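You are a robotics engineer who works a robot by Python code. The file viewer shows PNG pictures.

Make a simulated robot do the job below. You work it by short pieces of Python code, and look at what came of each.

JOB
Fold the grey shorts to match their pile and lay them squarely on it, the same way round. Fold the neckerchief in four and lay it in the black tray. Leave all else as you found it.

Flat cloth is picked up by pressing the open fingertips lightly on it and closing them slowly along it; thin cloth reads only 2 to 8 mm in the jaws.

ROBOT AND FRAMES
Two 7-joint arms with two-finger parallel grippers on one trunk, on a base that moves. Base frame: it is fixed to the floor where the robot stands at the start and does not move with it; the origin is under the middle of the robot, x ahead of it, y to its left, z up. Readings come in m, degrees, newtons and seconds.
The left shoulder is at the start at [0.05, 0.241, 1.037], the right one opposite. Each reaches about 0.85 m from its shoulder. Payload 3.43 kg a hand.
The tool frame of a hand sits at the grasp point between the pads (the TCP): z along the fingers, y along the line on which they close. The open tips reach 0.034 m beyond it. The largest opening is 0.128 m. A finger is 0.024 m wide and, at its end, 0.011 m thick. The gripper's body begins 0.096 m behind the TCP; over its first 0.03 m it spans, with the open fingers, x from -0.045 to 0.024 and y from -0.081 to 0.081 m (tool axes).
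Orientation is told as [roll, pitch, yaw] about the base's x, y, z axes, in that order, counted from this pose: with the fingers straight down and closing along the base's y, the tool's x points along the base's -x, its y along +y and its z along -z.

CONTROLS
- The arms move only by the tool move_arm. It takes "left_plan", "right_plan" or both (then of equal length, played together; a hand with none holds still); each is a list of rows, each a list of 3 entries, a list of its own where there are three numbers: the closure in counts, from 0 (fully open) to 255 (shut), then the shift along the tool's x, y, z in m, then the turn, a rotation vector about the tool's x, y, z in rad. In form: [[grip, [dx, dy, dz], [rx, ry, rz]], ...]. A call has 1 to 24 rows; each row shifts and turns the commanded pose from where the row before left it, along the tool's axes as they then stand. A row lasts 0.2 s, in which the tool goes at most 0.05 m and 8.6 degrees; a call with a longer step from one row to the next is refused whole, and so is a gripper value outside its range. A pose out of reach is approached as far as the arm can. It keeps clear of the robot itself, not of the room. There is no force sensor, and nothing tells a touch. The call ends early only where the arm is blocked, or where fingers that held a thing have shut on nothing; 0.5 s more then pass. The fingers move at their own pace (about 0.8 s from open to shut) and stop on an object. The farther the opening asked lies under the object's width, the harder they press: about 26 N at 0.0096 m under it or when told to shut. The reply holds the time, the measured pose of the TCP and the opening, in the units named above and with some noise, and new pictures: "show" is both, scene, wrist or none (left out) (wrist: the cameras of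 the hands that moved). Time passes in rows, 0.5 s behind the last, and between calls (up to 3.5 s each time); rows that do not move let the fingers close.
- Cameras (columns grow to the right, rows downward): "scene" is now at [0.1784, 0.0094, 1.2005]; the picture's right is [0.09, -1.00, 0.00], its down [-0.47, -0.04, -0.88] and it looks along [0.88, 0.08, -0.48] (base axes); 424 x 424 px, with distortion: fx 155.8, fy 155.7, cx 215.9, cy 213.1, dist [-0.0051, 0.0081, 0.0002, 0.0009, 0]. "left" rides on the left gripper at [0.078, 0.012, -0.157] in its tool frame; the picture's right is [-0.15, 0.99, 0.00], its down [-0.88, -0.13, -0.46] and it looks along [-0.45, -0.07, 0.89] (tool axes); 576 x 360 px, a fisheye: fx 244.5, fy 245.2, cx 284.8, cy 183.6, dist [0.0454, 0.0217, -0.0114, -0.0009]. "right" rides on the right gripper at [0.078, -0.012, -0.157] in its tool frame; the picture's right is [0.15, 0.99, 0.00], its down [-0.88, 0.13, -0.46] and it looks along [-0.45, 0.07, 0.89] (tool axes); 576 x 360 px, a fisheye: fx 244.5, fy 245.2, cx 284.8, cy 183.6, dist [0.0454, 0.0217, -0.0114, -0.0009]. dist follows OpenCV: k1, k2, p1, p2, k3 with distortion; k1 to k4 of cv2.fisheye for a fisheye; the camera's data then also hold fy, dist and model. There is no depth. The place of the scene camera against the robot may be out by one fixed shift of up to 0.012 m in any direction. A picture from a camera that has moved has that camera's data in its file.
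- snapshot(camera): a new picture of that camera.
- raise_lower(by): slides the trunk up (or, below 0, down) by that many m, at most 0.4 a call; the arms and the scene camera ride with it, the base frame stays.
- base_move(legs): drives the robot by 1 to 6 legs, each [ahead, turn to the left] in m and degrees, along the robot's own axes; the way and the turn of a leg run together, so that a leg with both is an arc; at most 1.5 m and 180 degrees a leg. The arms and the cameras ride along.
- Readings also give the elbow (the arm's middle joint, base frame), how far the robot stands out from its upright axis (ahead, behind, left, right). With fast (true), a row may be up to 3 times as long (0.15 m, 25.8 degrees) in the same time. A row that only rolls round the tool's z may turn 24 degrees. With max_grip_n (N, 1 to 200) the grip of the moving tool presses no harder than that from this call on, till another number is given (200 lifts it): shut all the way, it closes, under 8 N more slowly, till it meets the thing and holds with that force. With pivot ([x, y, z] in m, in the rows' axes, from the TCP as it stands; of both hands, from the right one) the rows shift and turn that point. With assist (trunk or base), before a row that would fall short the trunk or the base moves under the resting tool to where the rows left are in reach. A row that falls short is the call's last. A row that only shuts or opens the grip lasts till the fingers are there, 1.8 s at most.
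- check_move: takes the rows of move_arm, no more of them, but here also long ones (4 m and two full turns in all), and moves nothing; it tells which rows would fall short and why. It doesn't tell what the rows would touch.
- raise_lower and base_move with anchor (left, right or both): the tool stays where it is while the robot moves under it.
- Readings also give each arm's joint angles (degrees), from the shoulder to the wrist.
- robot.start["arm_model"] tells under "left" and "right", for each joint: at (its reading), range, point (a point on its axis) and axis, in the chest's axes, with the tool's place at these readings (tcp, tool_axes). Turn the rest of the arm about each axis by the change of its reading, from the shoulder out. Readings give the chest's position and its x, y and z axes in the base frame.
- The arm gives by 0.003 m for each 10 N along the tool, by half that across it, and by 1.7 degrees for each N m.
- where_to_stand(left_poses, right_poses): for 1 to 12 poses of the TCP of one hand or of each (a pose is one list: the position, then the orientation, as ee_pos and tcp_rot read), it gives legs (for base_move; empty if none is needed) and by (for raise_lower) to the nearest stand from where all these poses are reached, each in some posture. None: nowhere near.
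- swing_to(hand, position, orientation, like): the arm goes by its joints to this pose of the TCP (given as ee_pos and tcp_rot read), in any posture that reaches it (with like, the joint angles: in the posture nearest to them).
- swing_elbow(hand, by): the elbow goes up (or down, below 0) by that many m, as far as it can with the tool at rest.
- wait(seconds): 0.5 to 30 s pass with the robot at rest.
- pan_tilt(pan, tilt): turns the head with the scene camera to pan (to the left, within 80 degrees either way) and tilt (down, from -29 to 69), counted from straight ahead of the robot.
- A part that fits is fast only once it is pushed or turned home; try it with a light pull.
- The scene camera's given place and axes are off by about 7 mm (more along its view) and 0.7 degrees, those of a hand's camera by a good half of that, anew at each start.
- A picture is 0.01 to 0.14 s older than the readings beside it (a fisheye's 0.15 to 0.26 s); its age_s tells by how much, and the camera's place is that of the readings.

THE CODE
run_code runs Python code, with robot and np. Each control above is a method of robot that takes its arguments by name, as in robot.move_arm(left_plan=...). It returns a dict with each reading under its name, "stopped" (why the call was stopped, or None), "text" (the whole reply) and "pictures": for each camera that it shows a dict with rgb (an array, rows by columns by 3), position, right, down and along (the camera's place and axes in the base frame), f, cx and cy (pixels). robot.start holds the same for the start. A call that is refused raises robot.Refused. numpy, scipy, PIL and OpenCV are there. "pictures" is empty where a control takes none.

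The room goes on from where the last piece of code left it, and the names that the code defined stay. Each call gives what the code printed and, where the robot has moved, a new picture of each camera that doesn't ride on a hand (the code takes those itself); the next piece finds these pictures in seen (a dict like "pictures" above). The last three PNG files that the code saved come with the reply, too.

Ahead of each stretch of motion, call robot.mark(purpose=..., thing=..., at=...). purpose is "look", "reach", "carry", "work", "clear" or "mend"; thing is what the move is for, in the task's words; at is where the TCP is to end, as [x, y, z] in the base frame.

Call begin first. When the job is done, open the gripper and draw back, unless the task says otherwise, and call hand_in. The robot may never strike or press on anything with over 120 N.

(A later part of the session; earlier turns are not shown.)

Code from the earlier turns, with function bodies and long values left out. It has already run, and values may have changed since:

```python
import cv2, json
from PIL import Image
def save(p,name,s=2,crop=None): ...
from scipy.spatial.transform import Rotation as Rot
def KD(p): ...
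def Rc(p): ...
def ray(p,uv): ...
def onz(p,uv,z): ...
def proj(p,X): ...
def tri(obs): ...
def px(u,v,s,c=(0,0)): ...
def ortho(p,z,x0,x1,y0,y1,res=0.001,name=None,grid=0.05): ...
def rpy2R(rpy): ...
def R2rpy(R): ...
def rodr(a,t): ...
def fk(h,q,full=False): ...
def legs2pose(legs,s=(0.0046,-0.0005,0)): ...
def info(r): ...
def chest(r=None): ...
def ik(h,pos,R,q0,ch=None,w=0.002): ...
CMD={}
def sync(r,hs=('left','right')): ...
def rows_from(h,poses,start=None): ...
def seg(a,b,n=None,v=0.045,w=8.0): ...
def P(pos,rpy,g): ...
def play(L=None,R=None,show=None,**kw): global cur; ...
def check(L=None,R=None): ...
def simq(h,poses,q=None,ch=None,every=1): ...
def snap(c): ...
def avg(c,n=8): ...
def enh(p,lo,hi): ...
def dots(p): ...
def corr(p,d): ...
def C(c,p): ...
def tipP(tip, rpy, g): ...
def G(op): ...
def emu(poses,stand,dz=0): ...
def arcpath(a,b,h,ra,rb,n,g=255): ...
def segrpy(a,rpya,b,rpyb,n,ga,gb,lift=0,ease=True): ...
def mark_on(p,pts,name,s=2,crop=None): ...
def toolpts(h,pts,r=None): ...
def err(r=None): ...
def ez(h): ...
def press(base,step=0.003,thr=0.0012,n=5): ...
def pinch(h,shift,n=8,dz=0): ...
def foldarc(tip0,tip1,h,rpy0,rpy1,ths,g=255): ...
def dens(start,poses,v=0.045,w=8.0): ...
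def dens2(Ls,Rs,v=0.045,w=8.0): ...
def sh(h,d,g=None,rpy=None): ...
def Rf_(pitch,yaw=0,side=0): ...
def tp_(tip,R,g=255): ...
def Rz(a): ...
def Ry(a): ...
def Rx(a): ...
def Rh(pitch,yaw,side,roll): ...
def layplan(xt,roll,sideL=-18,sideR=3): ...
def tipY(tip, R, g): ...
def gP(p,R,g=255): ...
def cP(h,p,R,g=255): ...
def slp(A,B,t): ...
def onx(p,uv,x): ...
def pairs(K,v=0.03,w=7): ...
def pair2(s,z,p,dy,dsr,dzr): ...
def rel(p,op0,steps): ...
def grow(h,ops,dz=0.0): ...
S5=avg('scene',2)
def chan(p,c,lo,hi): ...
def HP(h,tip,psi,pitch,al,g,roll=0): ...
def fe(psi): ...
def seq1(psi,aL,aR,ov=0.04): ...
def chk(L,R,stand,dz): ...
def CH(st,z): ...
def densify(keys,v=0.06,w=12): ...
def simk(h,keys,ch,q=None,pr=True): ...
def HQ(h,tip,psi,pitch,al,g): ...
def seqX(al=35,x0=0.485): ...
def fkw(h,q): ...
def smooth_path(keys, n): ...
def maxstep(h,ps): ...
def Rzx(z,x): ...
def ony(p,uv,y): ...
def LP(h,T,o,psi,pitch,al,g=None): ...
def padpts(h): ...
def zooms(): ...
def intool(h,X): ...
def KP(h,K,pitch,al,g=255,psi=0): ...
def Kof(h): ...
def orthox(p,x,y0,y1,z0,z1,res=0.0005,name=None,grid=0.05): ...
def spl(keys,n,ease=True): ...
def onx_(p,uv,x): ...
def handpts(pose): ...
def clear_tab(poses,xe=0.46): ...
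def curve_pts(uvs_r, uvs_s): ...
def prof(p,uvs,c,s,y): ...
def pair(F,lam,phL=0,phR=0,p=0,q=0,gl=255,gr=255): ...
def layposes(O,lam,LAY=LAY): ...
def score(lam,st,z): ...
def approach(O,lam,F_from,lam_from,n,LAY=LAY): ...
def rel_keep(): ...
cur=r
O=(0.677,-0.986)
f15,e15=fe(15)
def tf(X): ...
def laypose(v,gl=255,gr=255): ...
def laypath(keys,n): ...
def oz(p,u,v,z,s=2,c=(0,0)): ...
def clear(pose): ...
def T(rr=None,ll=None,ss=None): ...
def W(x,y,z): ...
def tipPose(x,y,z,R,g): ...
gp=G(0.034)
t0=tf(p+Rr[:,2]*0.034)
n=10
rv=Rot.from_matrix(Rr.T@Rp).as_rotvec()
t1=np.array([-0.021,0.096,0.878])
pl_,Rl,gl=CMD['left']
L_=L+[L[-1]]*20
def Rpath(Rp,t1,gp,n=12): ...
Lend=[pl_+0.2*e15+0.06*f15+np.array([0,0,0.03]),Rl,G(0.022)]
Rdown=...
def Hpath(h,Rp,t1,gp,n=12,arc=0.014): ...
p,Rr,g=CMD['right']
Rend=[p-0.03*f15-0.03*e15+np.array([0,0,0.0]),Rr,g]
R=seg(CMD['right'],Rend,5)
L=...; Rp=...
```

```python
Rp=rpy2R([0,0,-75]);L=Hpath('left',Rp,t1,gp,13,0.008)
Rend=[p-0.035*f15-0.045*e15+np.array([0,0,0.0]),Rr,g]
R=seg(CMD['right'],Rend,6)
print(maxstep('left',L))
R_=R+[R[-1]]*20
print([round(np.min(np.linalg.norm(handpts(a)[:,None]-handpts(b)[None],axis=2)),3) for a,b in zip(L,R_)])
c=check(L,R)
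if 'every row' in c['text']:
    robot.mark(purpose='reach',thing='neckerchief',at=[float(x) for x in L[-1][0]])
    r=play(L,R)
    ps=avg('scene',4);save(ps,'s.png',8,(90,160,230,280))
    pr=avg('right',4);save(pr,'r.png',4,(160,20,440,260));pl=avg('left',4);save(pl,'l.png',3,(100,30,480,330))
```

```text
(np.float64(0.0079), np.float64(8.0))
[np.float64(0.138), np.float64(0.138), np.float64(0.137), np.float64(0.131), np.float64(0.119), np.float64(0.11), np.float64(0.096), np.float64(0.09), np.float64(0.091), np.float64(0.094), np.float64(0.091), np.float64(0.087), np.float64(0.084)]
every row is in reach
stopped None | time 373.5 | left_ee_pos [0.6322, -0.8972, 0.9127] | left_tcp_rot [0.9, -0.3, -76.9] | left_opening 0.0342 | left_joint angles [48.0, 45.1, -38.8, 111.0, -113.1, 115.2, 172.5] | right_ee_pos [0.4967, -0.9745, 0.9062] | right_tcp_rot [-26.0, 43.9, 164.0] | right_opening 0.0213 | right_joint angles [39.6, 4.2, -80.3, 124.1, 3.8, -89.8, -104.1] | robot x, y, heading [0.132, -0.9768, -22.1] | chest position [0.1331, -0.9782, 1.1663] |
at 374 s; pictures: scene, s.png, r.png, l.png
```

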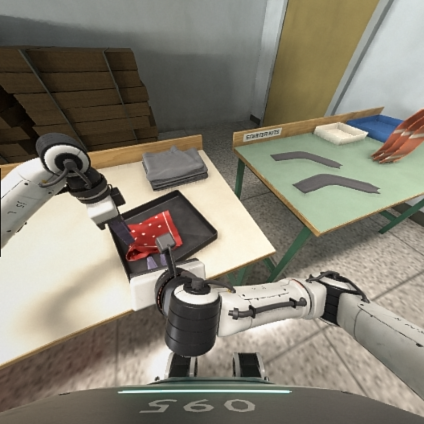

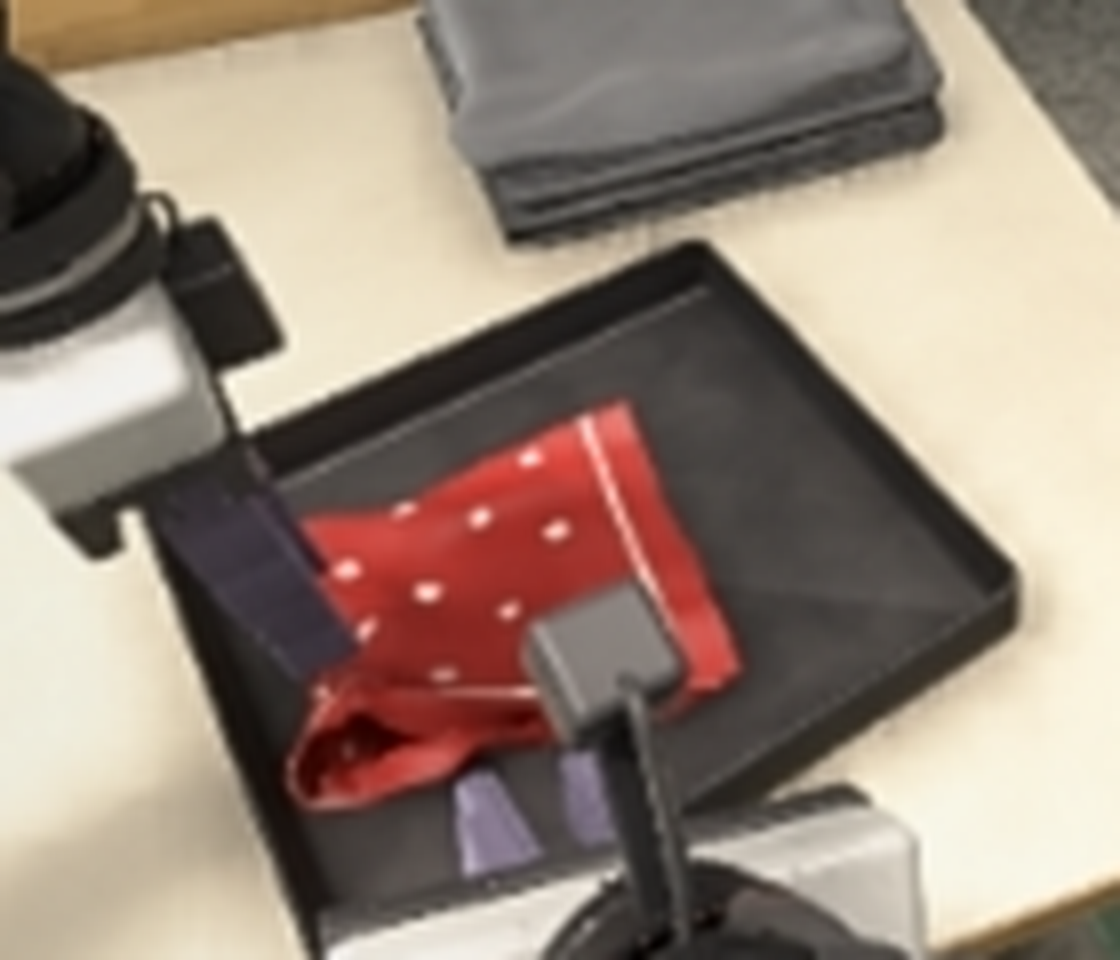

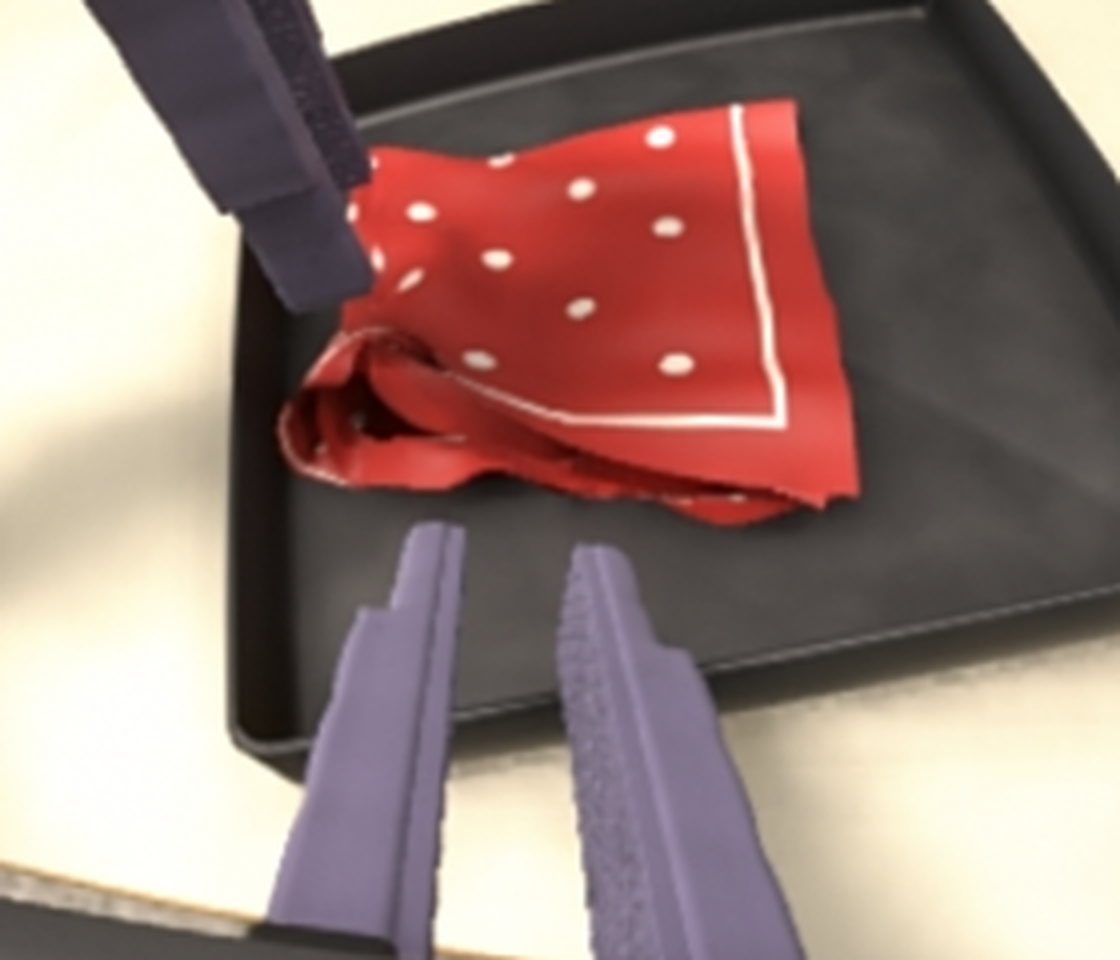

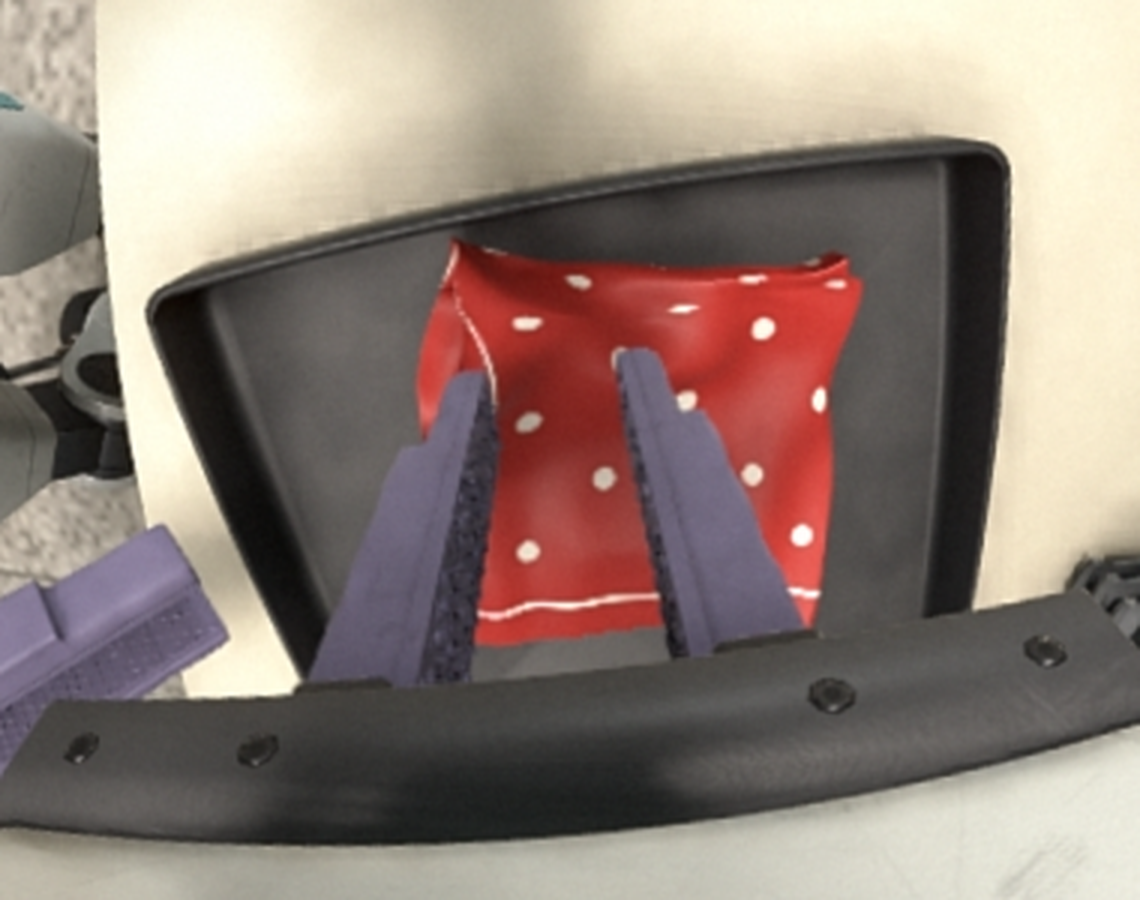

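```python
cr=(160,20);cl=(100,30)
def T2(rr,ll):
    X,e=tri([(pr,px(*rr,4,cr)),(pl,px(*ll,3,cl))]);return tf(X),e
for n,a in dict(d1=((660,137),(802,535)),d3=((421,211),(763,328)),d4=((497,259),(686,400)),d7=((480,359),(528,421)),d8=((581,308),(603,478)),d9=((676,364),(528,551))).items(): print(n,T2(*a))
Lb=np.array([(455,245),(448,275),(455,295),(470,320),(483,348),(492,375),(495,400)],float)
Rb=np.array([(345,487),(310,473),(283,445),(285,410),(305,380),(325,352),(345,335),(372,328),(395,333),(420,350),(445,372),(480,388)],float)
Rb=np.vstack([np.linspace(a,b,6)[:-1] for a,b in zip(Rb[:-1],Rb[1:])])
for ll in Lb:
    res=[T2(rr,ll) for rr in Rb];e=np.array([x[1][0] for x in res])
    idx=[i for i in range(1,len(e)-1) if e[i]<=e[i-1] and e[i]<=e[i+1] and e[i]<0.003]
    print(ll,[(Rb[i].round(),res[i][0],e[i]) for i in idx])
# wall
for uv in [(300,255),(500,200),(800,155)]: print('rim',oz(pl,*uv,0.84,3,cl))
print(robot.start['arm_model']['left'].keys() if isinstance(robot.start['arm_model']['left'],dict) else '')
print([j['range'] for j in robot.start['arm_model']['left']['joints']] if 'joints' in robot.start['arm_model']['left'] else robot.start['arm_model']['left'])
```

```text
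d1 (array([ 0.071, -0.012,  0.809]), [0.0001, 0.0001])
d3 (array([0.058, 0.085, 0.809]), [0.0001, 0.0001])
d4 (array([0.026, 0.059, 0.805]), [0.0, 0.0])
d7 (array([-0.035,  0.068,  0.822]), [0.0008, 0.0008])
d8 (array([-0.011,  0.033,  0.81 ]), [0.0004, 0.0004])
d9 (array([-0.047,  0.007,  0.815]), [0.0006, 0.0006])
[455. 245.] [(array([310., 473.]), array([-0.049,  0.134,  0.803]), np.float64(0.0002)), (array([294., 456.]), array([-0.048,  0.136,  0.813]), np.float64(0.0)), (array([288., 451.]), array([-0.047,  0.137,  0.816]), np.float64(0.0))]
[448. 275.] [(array([299., 462.]), array([-0.053,  0.129,  0.818]), np.float64(0.0028)), (array([294., 456.]), array([-0.053,  0.13 ,  0.822]), np.float64(0.0028)), (array([285., 417.]), array([-0.049,  0.13 ,  0.835]), np.float64(0.0003))]
[455. 295.] [(array([293., 398.]), array([-0.047,  0.125,  0.841]), np.float64(0.0001))]
[470. 320.] [(array([309., 374.]), array([-0.044,  0.117,  0.846]), np.float64(0.0001))]
[483. 348.] [(array([329., 349.]), array([-0.041,  0.109,  0.851]), np.float64(0.0002))]
[492. 375.] [(array([350., 334.]), array([-0.04 ,  0.1  ,  0.854]), np.float64(0.0))]
[495. 400.] [(array([377., 329.]), array([-0.041,  0.092,  0.854]), np.float64(0.0001)), (array([430., 359.]), array([-0.042,  0.083,  0.836]), np.float64(0.0021)), (array([440., 368.]), array([-0.043,  0.081,  0.831]), np.float64(0.0022)), (array([445., 372.]), array([-0.043,  0.08 ,  0.829]), np.float64(0.0022))]
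rim [-0.094  0.148  0.84 ]
rim [-0.027  0.151  0.84 ]
rim [0.067 0.151 0.84 ]
dict_keys(['at', 'range', 'point', 'axis', 'slides', 'tcp', 'tool_axes'])
{'at': [120.89, 37.63, -101.1, 90.19, -65.73, 98.09, -128.11], 'range': [[-66.0, 170.0], [-23.0, 147.0], [-147.0, 147.0], [2.0, 144.0], [-164.0, 164.0], [-115.0, 115.0], [-172.0, 172.0]], 'point': [[0.05, 0.1768, 0.0], [0.05, 0.2412, 0.0], [0.1132, 0.2979, 0.0378], [0.273, 0.4149, 0.1289], [0.3452, 0.3522, 0.1506], [0.4698, 0.1932, 0.1793], [0.4698, 0.1932, 0.1243]], 'axis': [[0.0, -1.0, 0.0], [-0.5133, 0.0, 0.8582], [-0.6797, -0.6105, -0.4066], [0.4029, 0.1525, -0.9025], [-0.6107, 0.7792, -0.1409], [0.7871, 0.6168, 0.0001], [-0.0002, 0.0, 1.0]], 'slides': [False, False, False, False, False, False, False], 'tcp': [0.4698, 0.1932, -0.0567], 'tool_axes': [[-1.0, 0.0004, -0.0002], [0.0004, 1.0, 0.0], [0.0002, 0.0, -1.0]]}
at 374 s; pictures: none, as the robot has not moved
```

```python
Rp2=rpy2R([0,0,-84])
A=tipPose(-0.017,0.097,0.858,Rp2,gp);B=tipPose(-0.024,0.099,0.812,Rp2,gp)
L=seg(CMD['left'],A,2)+seg(A,B,6)
c=check(L,None)
if 'every row' in c['text']:
    robot.mark(purpose='work',thing='neckerchief',at=[float(x) for x in L[-1][0]])
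    r=play(L,None)
    print(tf(np.array(r['left_ee_pos'])-[0,0,0.034]))
    ps=avg('scene',4);save(ps,'s.png',8,(90,160,230,280))
    pr=avg('right',4);save(pr,'r.png',4,(160,20,440,260));pl=avg('left',4);save(pl,'l.png',3,(100,30,480,330))
```

```text
every row is in reach
stopped None | time 375.6 | left_ee_pos [0.6299, -0.8945, 0.847] | left_tcp_rot [0.9, -0.1, -85.9] | left_opening 0.0342 | left_joint angles [46.3, 50.0, -50.1, 109.5, -115.0, 101.4, 163.5] | right_ee_pos [0.4966, -0.9746, 0.906] | right_tcp_rot [-26.0, 43.9, 164.0] | right_opening 0.0213 | right_joint angles [39.5, 4.3, -80.3, 124.1, 3.7, -89.8, -104.1] | robot x, y, heading [0.132, -0.9768, -22.1] | chest position [0.1331, -0.9781, 1.1668] | 
[-0.022  0.101  0.813]
at 376 s; pictures: scene, s.png, r.png, l.png
```

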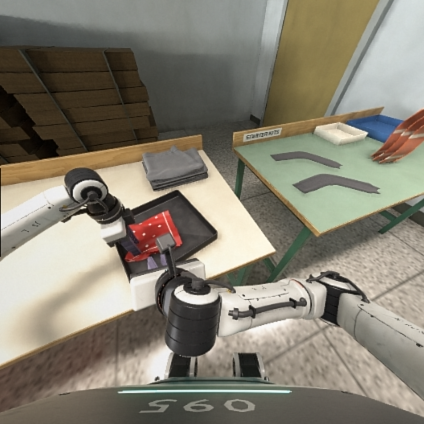

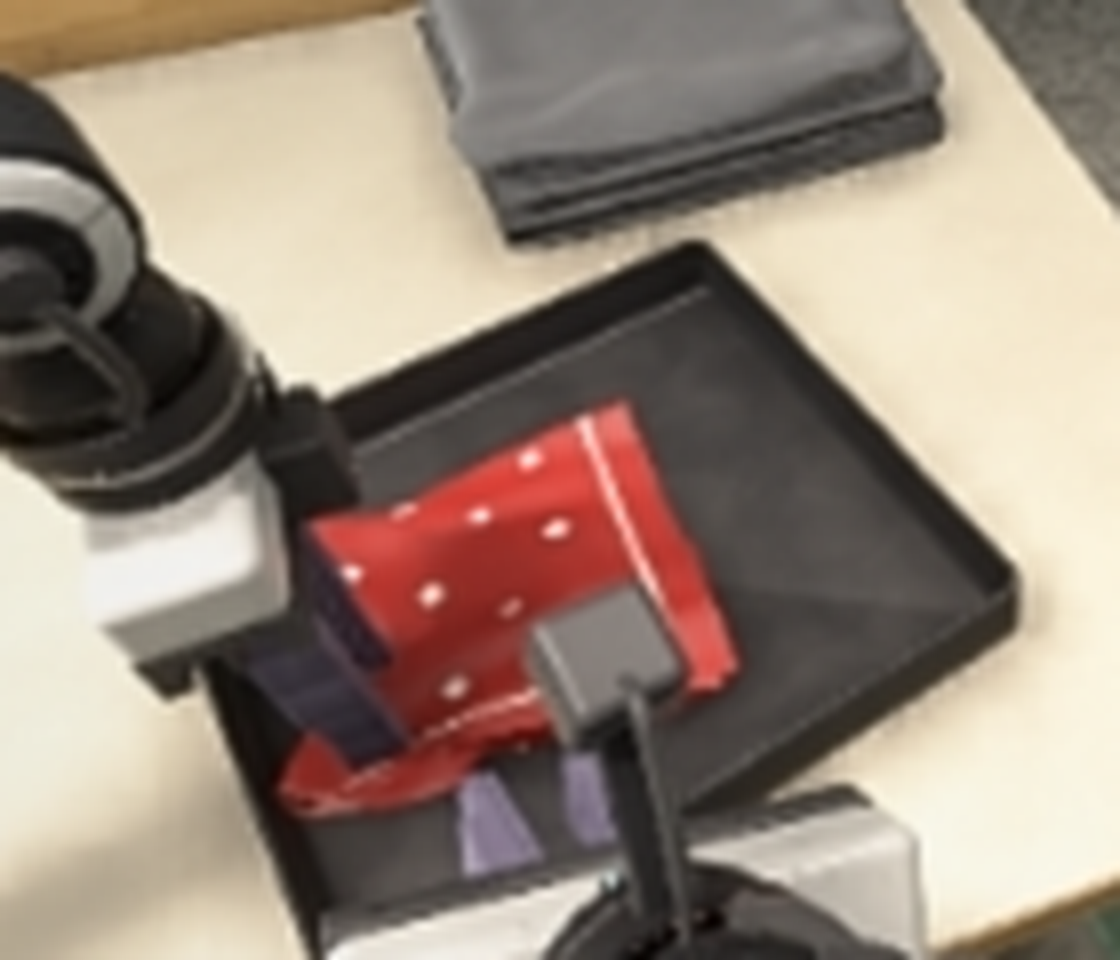

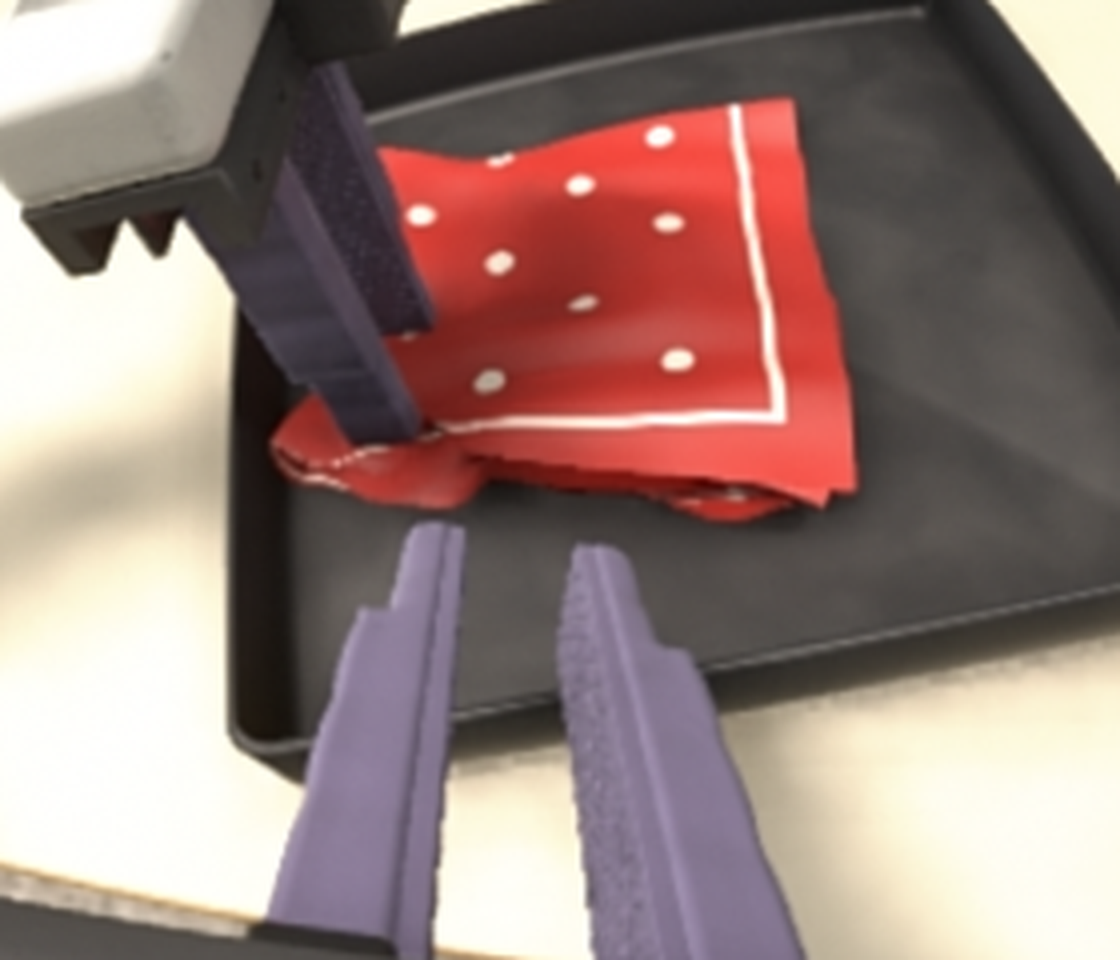

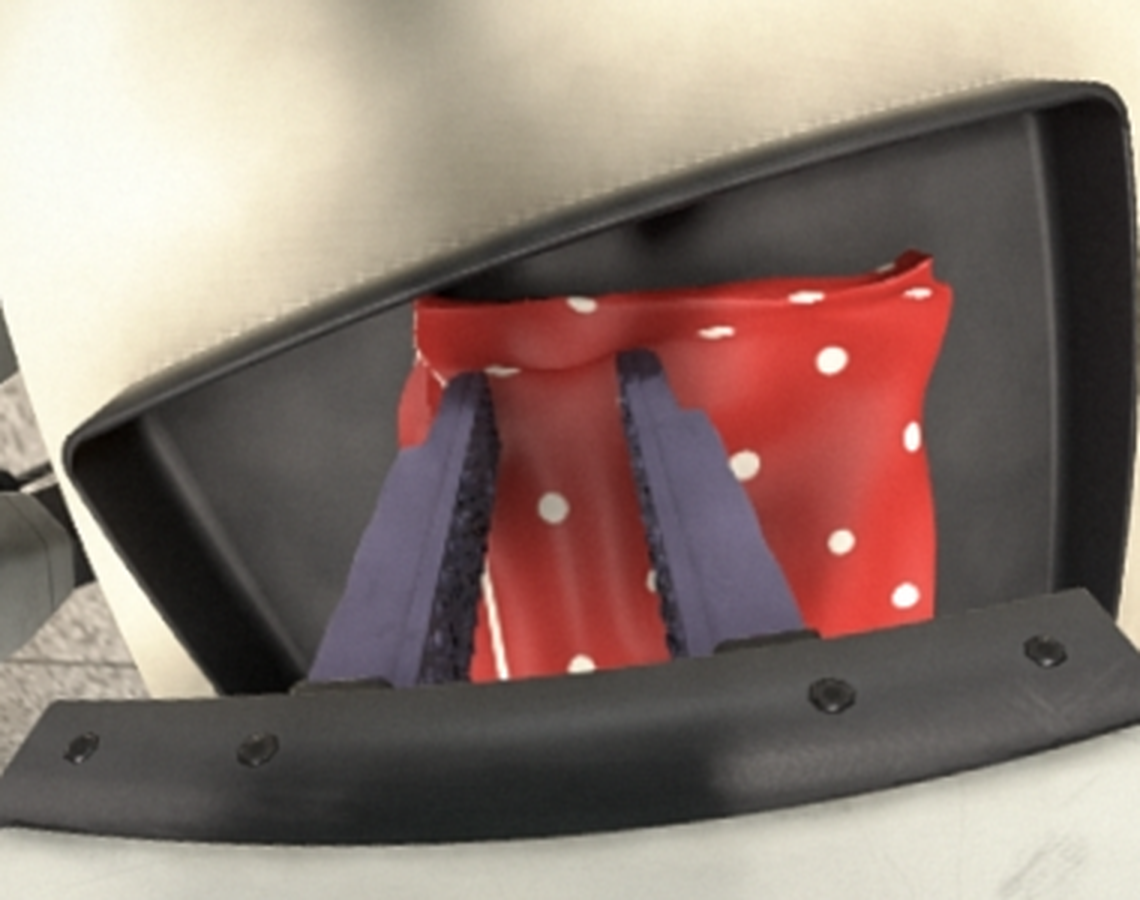

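```python
B2=tipPose(-0.024,0.099,0.806,Rp2,gp);U=tipPose(-0.022,0.103,0.835,Rp2,gp);U2=tipPose(-0.018,0.114,0.856,Rp2,gp)
L=[B2,B2]+seg(B2,U,3)+seg(U,U2,2)
robot.mark(purpose='work',thing='neckerchief',at=[float(x) for x in L[-1][0]])
r=play(L,None)
ps=avg('scene',4);save(ps,'s.png',8,(90,160,230,280))
pr=avg('right',4);save(pr,'r.png',4,(160,20,440,260));pl=avg('left',4);save(pl,'l.png',3,(100,30,480,330))
```

```text
stopped None | time 378.0 | left_ee_pos [0.6314, -0.8795, 0.891] | left_tcp_rot [1.0, -0.2, -85.9] | left_opening 0.0342 | left_joint angles [49.5, 52.7, -46.6, 112.0, -109.7, 106.1, 163.5] | right_ee_pos [0.4966, -0.9746, 0.906] | right_tcp_rot [-26.0, 43.9, 164.0] | right_opening 0.0213 | right_joint angles [39.5, 4.3, -80.3, 124.1, 3.7, -89.7, -104.1] | robot x, y, heading [0.132, -0.9768, -22.1] | chest position [0.1331, -0.9782, 1.1667] |
at 378 s; pictures: scene, s.png, r.png, l.png
```

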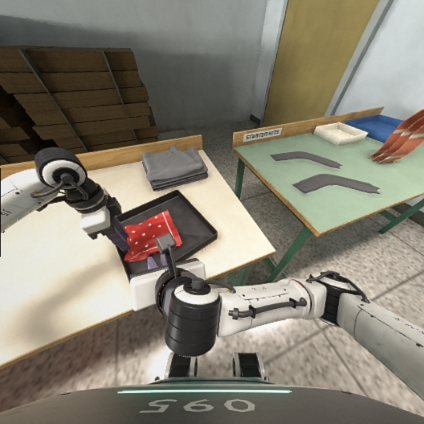

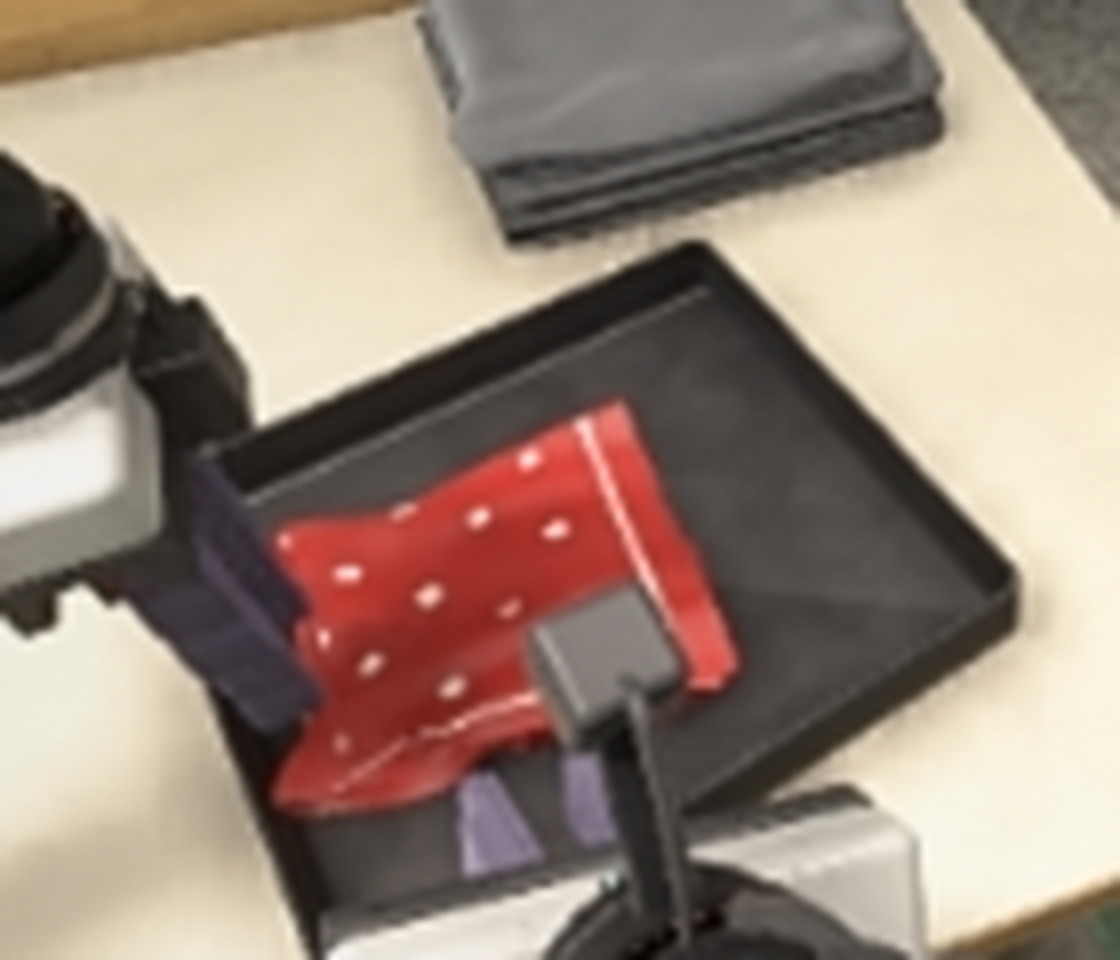

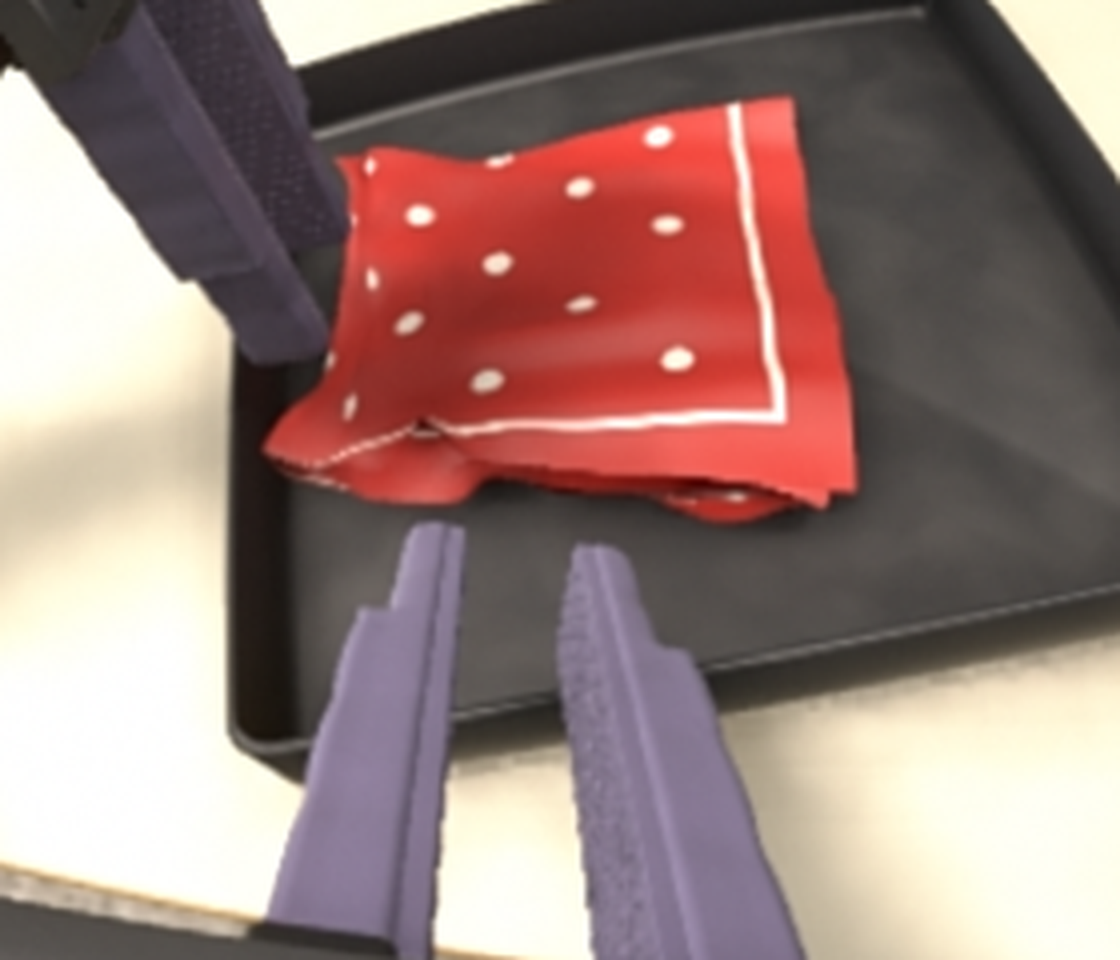

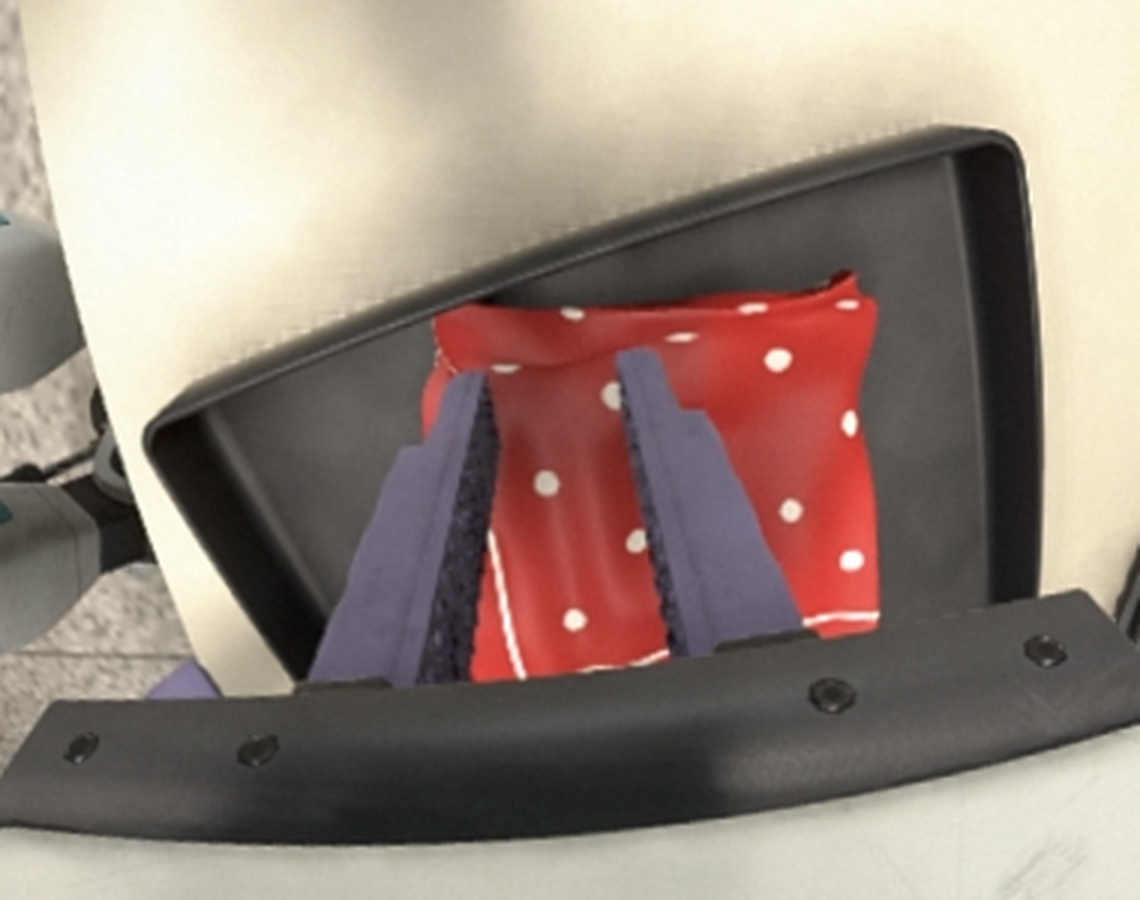

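```python
for n,a in dict(d1=((657,137),(851,560)),d2=((497,161),(850,422)),d3=((420,214),(778,359)),d5=((409,322),(612,395)),d7=((487,380),(546,483)),d8=((581,303),(637,541)),d9=((677,358),(574,620)),f1=((372,278),(681,337)),f2=((350,406),(505,368)),f3=((330,360),(572,313)),f4=((354,218),(752,308)),f5=((370,166),(847,304)),fc=((263,450),(435,318)),fc2=((335,158),(852,271)),d10=((580,187),(790,510))).items(): print(n,T2(*a))
def orthoT(p,z,name,res=0.0004,h=0.17):
    xs=np.arange(h,-h,-res);ys=np.arange(h,-h,-res);Y,X=np.meshgrid(ys,xs)
    P=np.array([O[0],O[1],z])+X.ravel()[:,None]*f15+Y.ravel()[:,None]*e15
    uv=proj(p,P).astype(np.float32)
    im=cv2.remap(p['rgb'],uv[:,0].reshape(X.shape),uv[:,1].reshape(X.shape),cv2.INTER_CUBIC)
    for x in np.arange(-0.15,0.151,0.05):
        r_=int((h-x)/res);cv2.putText(im,f'{x:.2f}',(2,r_+4),0,0.45,(0,0,255),1);cv2.putText(im,f'{x:.2f}',(r_-16,12),0,0.45,(0,0,255),1)
        for y in np.arange(-0.15,0.151,0.05): cv2.drawMarker(im,(int((h-y)/res),r_),(0,200,255),cv2.MARKER_CROSS,6,1)
    Image.fromarray(im).save(name)
orthoT(pr,0.81,'or.png');orthoT(pl,0.81,'ol.png')
```

```text
d1 (array([ 0.071, -0.011,  0.809]), [0.0001, 0.0001])
d2 (array([0.079, 0.052, 0.807]), [0.0005, 0.0005])
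d3 (array([0.057, 0.085, 0.808]), [0.0001, 0.0001])
d5 (array([-0.002,  0.093,  0.812]), [0.0008, 0.0008])
d7 (array([-0.036,  0.068,  0.812]), [0.0006, 0.0006])
d8 (array([-0.011,  0.032,  0.812]), [0.0004, 0.0004])
d9 (array([-0.046,  0.006,  0.815]), [0.0007, 0.0007])
f1 (array([0.026, 0.105, 0.811]), [0.0002, 0.0002])
f2 (array([-0.034,  0.115,  0.813]), [0.0004, 0.0004])
f3 (array([-0.006,  0.124,  0.808]), [0.0006, 0.0006])
f4 (array([0.051, 0.11 , 0.819]), [0.0012, 0.0012])
f5 (array([0.083, 0.102, 0.818]), [0.0002, 0.0002])
fc (array([-0.048,  0.143,  0.821]), [0.001, 0.001])
fc2 (array([0.085, 0.114, 0.825]), [0.0003, 0.0003])
d10 (array([0.049, 0.023, 0.81 ]), [0.0003, 0.0003])
at 378 s; pictures: or.png, ol.png
```

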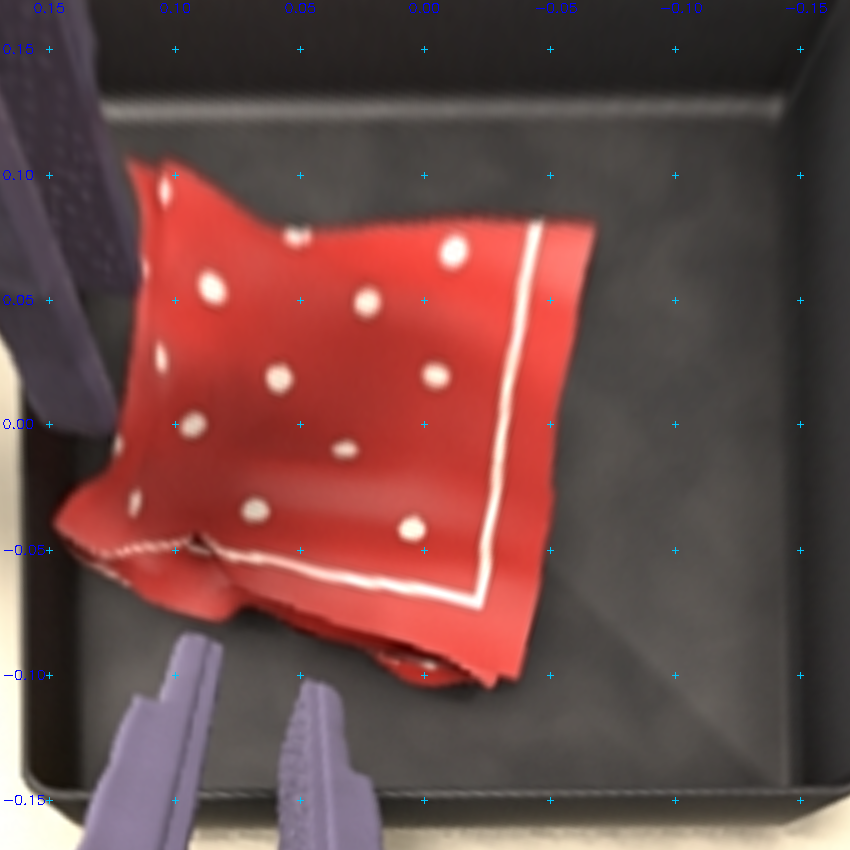

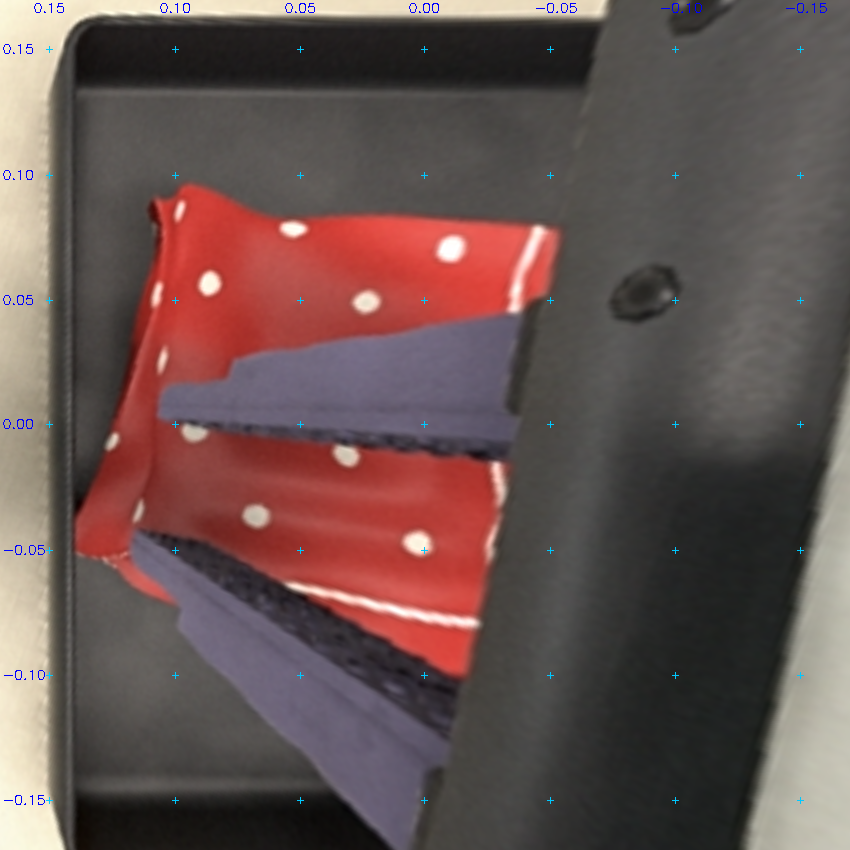

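```python
pics={k:v for k,v in globals().items() if isinstance(v,dict) and 'rgb' in v}
for k,v_ in pics.items():
    im=v_['rgb'].astype(int);red=((im[...,0]>1.8*im[...,1])&(im[...,0]>110)&(im[...,0]>1.8*im[...,2])).sum()
    print(k,v_['rgb'].shape[:2],np.round(v_['position'],2),red)
import os;print(sorted(os.listdir('.')))
im=np.array(Image.open('or.png')).astype(int);m=((im[...,0]>1.6*im[...,1])&(im[...,0]>60)&(im[...,0]>1.6*im[...,2])).astype(np.uint8)
m[:20]=0;m[:,:45]=0
cs_,_=cv2.findContours(m,cv2.RETR_EXTERNAL,cv2.CHAIN_APPROX_NONE)
m=cv2.morphologyEx(m,cv2.MORPH_CLOSE,np.ones((21,21),np.uint8));cs_,_=cv2.findContours(m,cv2.RETR_EXTERNAL,cv2.CHAIN_APPROX_NONE);c0=max(cs_,key=cv2.contourArea)
print('area',cv2.contourArea(c0)*0.0004**2,'hull',cv2.contourArea(cv2.convexHull(c0))*0.0004**2,'rect',np.array(cv2.minAreaRect(c0)[1])*0.0004)
p0=robot.start['pictures']['scene'];save(p0,'s0.png',3)
```

```text
S1 (424, 424) [ 0.16 -0.06  1.19] 9956
S2 (424, 424) [ 0.42 -0.51  1.19] 0
H3 (360, 576) [ 0.76 -0.96  1.14] 0
S3 (424, 424) [ 0.42 -0.51  1.19] 21
L3 (360, 576) [ 0.66 -0.25  1.14] 23198
S4 (424, 424) [ 0.47 -0.45  1.17] 6689
HL (360, 576) [0.74 0.43 0.99] 22925
HR (360, 576) [0.72 0.04 0.99] 59023
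S5 (424, 424) [0.4  0.16 1.17] 11701
HRa (360, 576) [ 0.73 -0.69  1.26] 0
S6 (424, 424) [ 0.47 -0.45  1.17] 6694
HLa (360, 576) [ 0.77 -0.32  1.22] 0
pl (360, 576) [ 0.63 -0.8   1.05] 11235
SP (424, 424) [ 0.42 -0.98  1.17] 0
HPL (360, 576) [ 0.73 -0.86  1.29] 0
S7 (424, 424) [0.4  0.16 1.17] 14410
ps (424, 424) [ 0.28 -1.04  1.3 ] 1584
pr (360, 576) [ 0.44 -1.02  1.07] 10477
pc (424, 424) [ 0.29 -1.04  1.29] 873
['.link', '.mark', '.new', '.shown', 'a.png', 'b.png', 'c.png', 'l.png', 'l2.png', 'left.png', 'now.json', 'o1.png', 'o2.png', 'o3.png', 'ol.png', 'or.png', 'pics', 'printed.txt', 'r.png', 'right.png', 's.png', 'scene.png']
area 0.03152568 hull 0.03578288 rect [0.19883988 0.19584335]
at 378 s; pictures: s0.png
```

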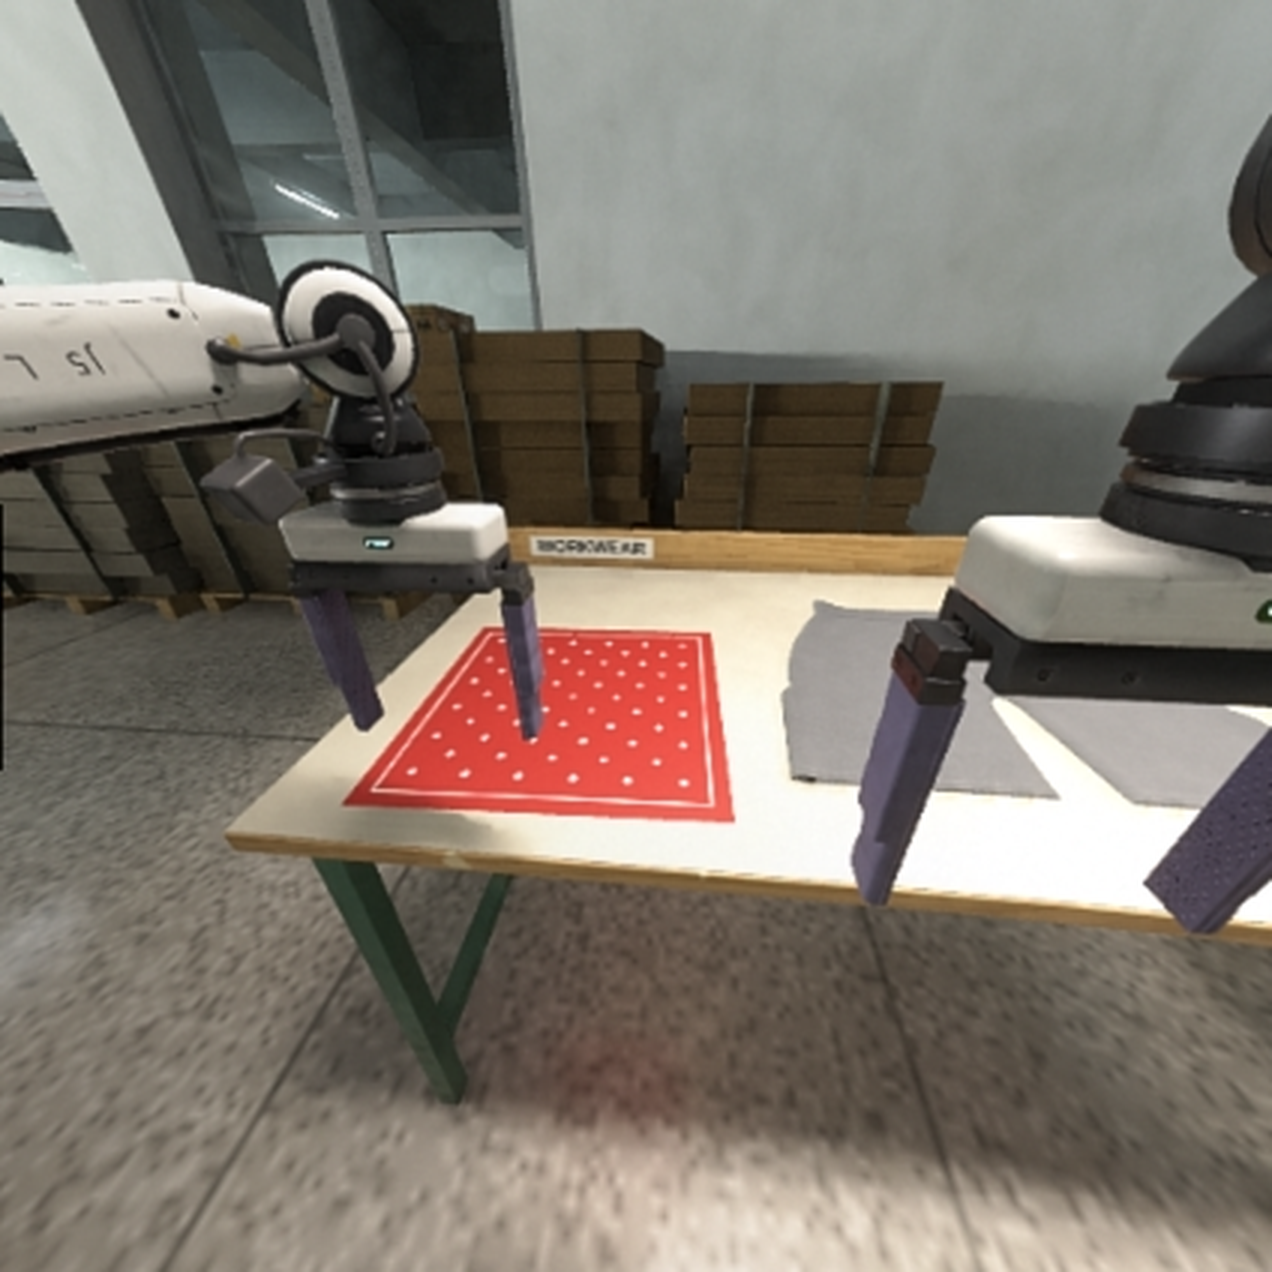

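```python
Cn=onz(p0,[px(*u,3) for u in [(343,804),(734,821),(710,633),(483,627)]],0.801);print(Cn.round(3),np.linalg.norm(Cn-np.roll(Cn,1,0),axis=1))
raw=ortho(S5,0.801,0.44,1.0,-0.05,0.55,0.0006,'o1.png')
im=raw.astype(int);m=((im[...,0]>1.6*im[...,1])&(im[...,0]>60)&(im[...,0]>1.6*im[...,2])).astype(np.uint8)
cs_,_=cv2.findContours(m,cv2.RETR_EXTERNAL,cv2.CHAIN_APPROX_NONE);c0=max(cs_,key=cv2.contourArea);print(cv2.contourArea(c0)*0.0006**2,np.array(cv2.minAreaRect(c0)[1])*0.0006)
```

```text
[[ 0.511  0.373  0.801]
 [ 0.525 -0.05   0.801]
 [ 0.953 -0.037  0.801]
 [ 0.941  0.391  0.801]] [0.42954511 0.42384703 0.42753512 0.42908466]
0.14998067999999998 [0.3704621  0.43258839]
at 378 s; pictures: o1.png
```

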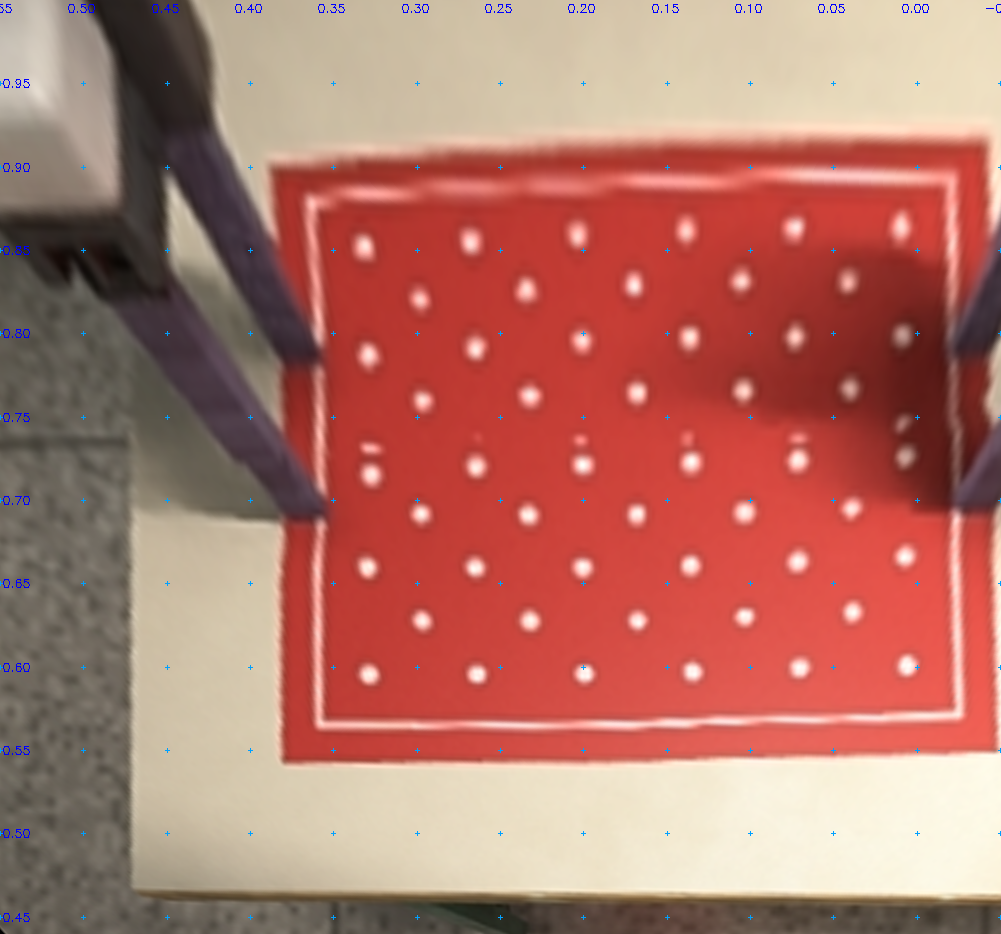

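```python
pl=avg('left',10);pr=avg('right',10)
def saveg(p,name,s,crop):
    im=Image.fromarray(p['rgb']).crop(crop);im=im.resize((im.width*s,im.height*s),Image.BICUBIC)
    a=np.array(im).astype(float);a[...,0]=np.clip((a[...,0]-110)*2.2,0,255)*(a[...,0]>1.5*a[...,1])+a[...,0]*(a[...,0]<=1.5*a[...,1])
    Image.fromarray(a.astype(np.uint8)).save(name)
saveg(pl,'l.png',7,(230,105,405,200));saveg(pr,'r.png',7,(215,35,385,160))
import linecache
ks=sorted([k for k in linecache.cache if k.startswith('code')],key=lambda k:int(k[4:]))
import re
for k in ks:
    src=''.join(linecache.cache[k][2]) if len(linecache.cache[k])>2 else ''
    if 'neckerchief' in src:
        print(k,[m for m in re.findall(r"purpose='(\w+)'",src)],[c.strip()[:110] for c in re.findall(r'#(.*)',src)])
```

```text
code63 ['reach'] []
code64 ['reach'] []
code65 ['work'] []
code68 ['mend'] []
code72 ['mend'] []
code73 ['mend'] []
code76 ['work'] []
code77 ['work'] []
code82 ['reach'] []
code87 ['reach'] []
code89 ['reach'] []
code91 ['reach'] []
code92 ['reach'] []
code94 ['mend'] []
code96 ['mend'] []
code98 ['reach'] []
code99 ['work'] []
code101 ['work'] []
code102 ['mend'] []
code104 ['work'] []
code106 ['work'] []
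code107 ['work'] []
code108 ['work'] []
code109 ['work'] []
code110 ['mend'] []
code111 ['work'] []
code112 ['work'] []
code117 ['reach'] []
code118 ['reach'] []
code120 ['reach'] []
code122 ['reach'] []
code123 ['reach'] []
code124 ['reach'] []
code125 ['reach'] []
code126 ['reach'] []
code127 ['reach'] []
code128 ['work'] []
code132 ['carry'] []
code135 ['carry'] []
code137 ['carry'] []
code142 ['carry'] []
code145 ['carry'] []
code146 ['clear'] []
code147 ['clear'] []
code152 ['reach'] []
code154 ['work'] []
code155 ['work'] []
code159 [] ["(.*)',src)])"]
at 378 s; pictures: l.png, r.png
```

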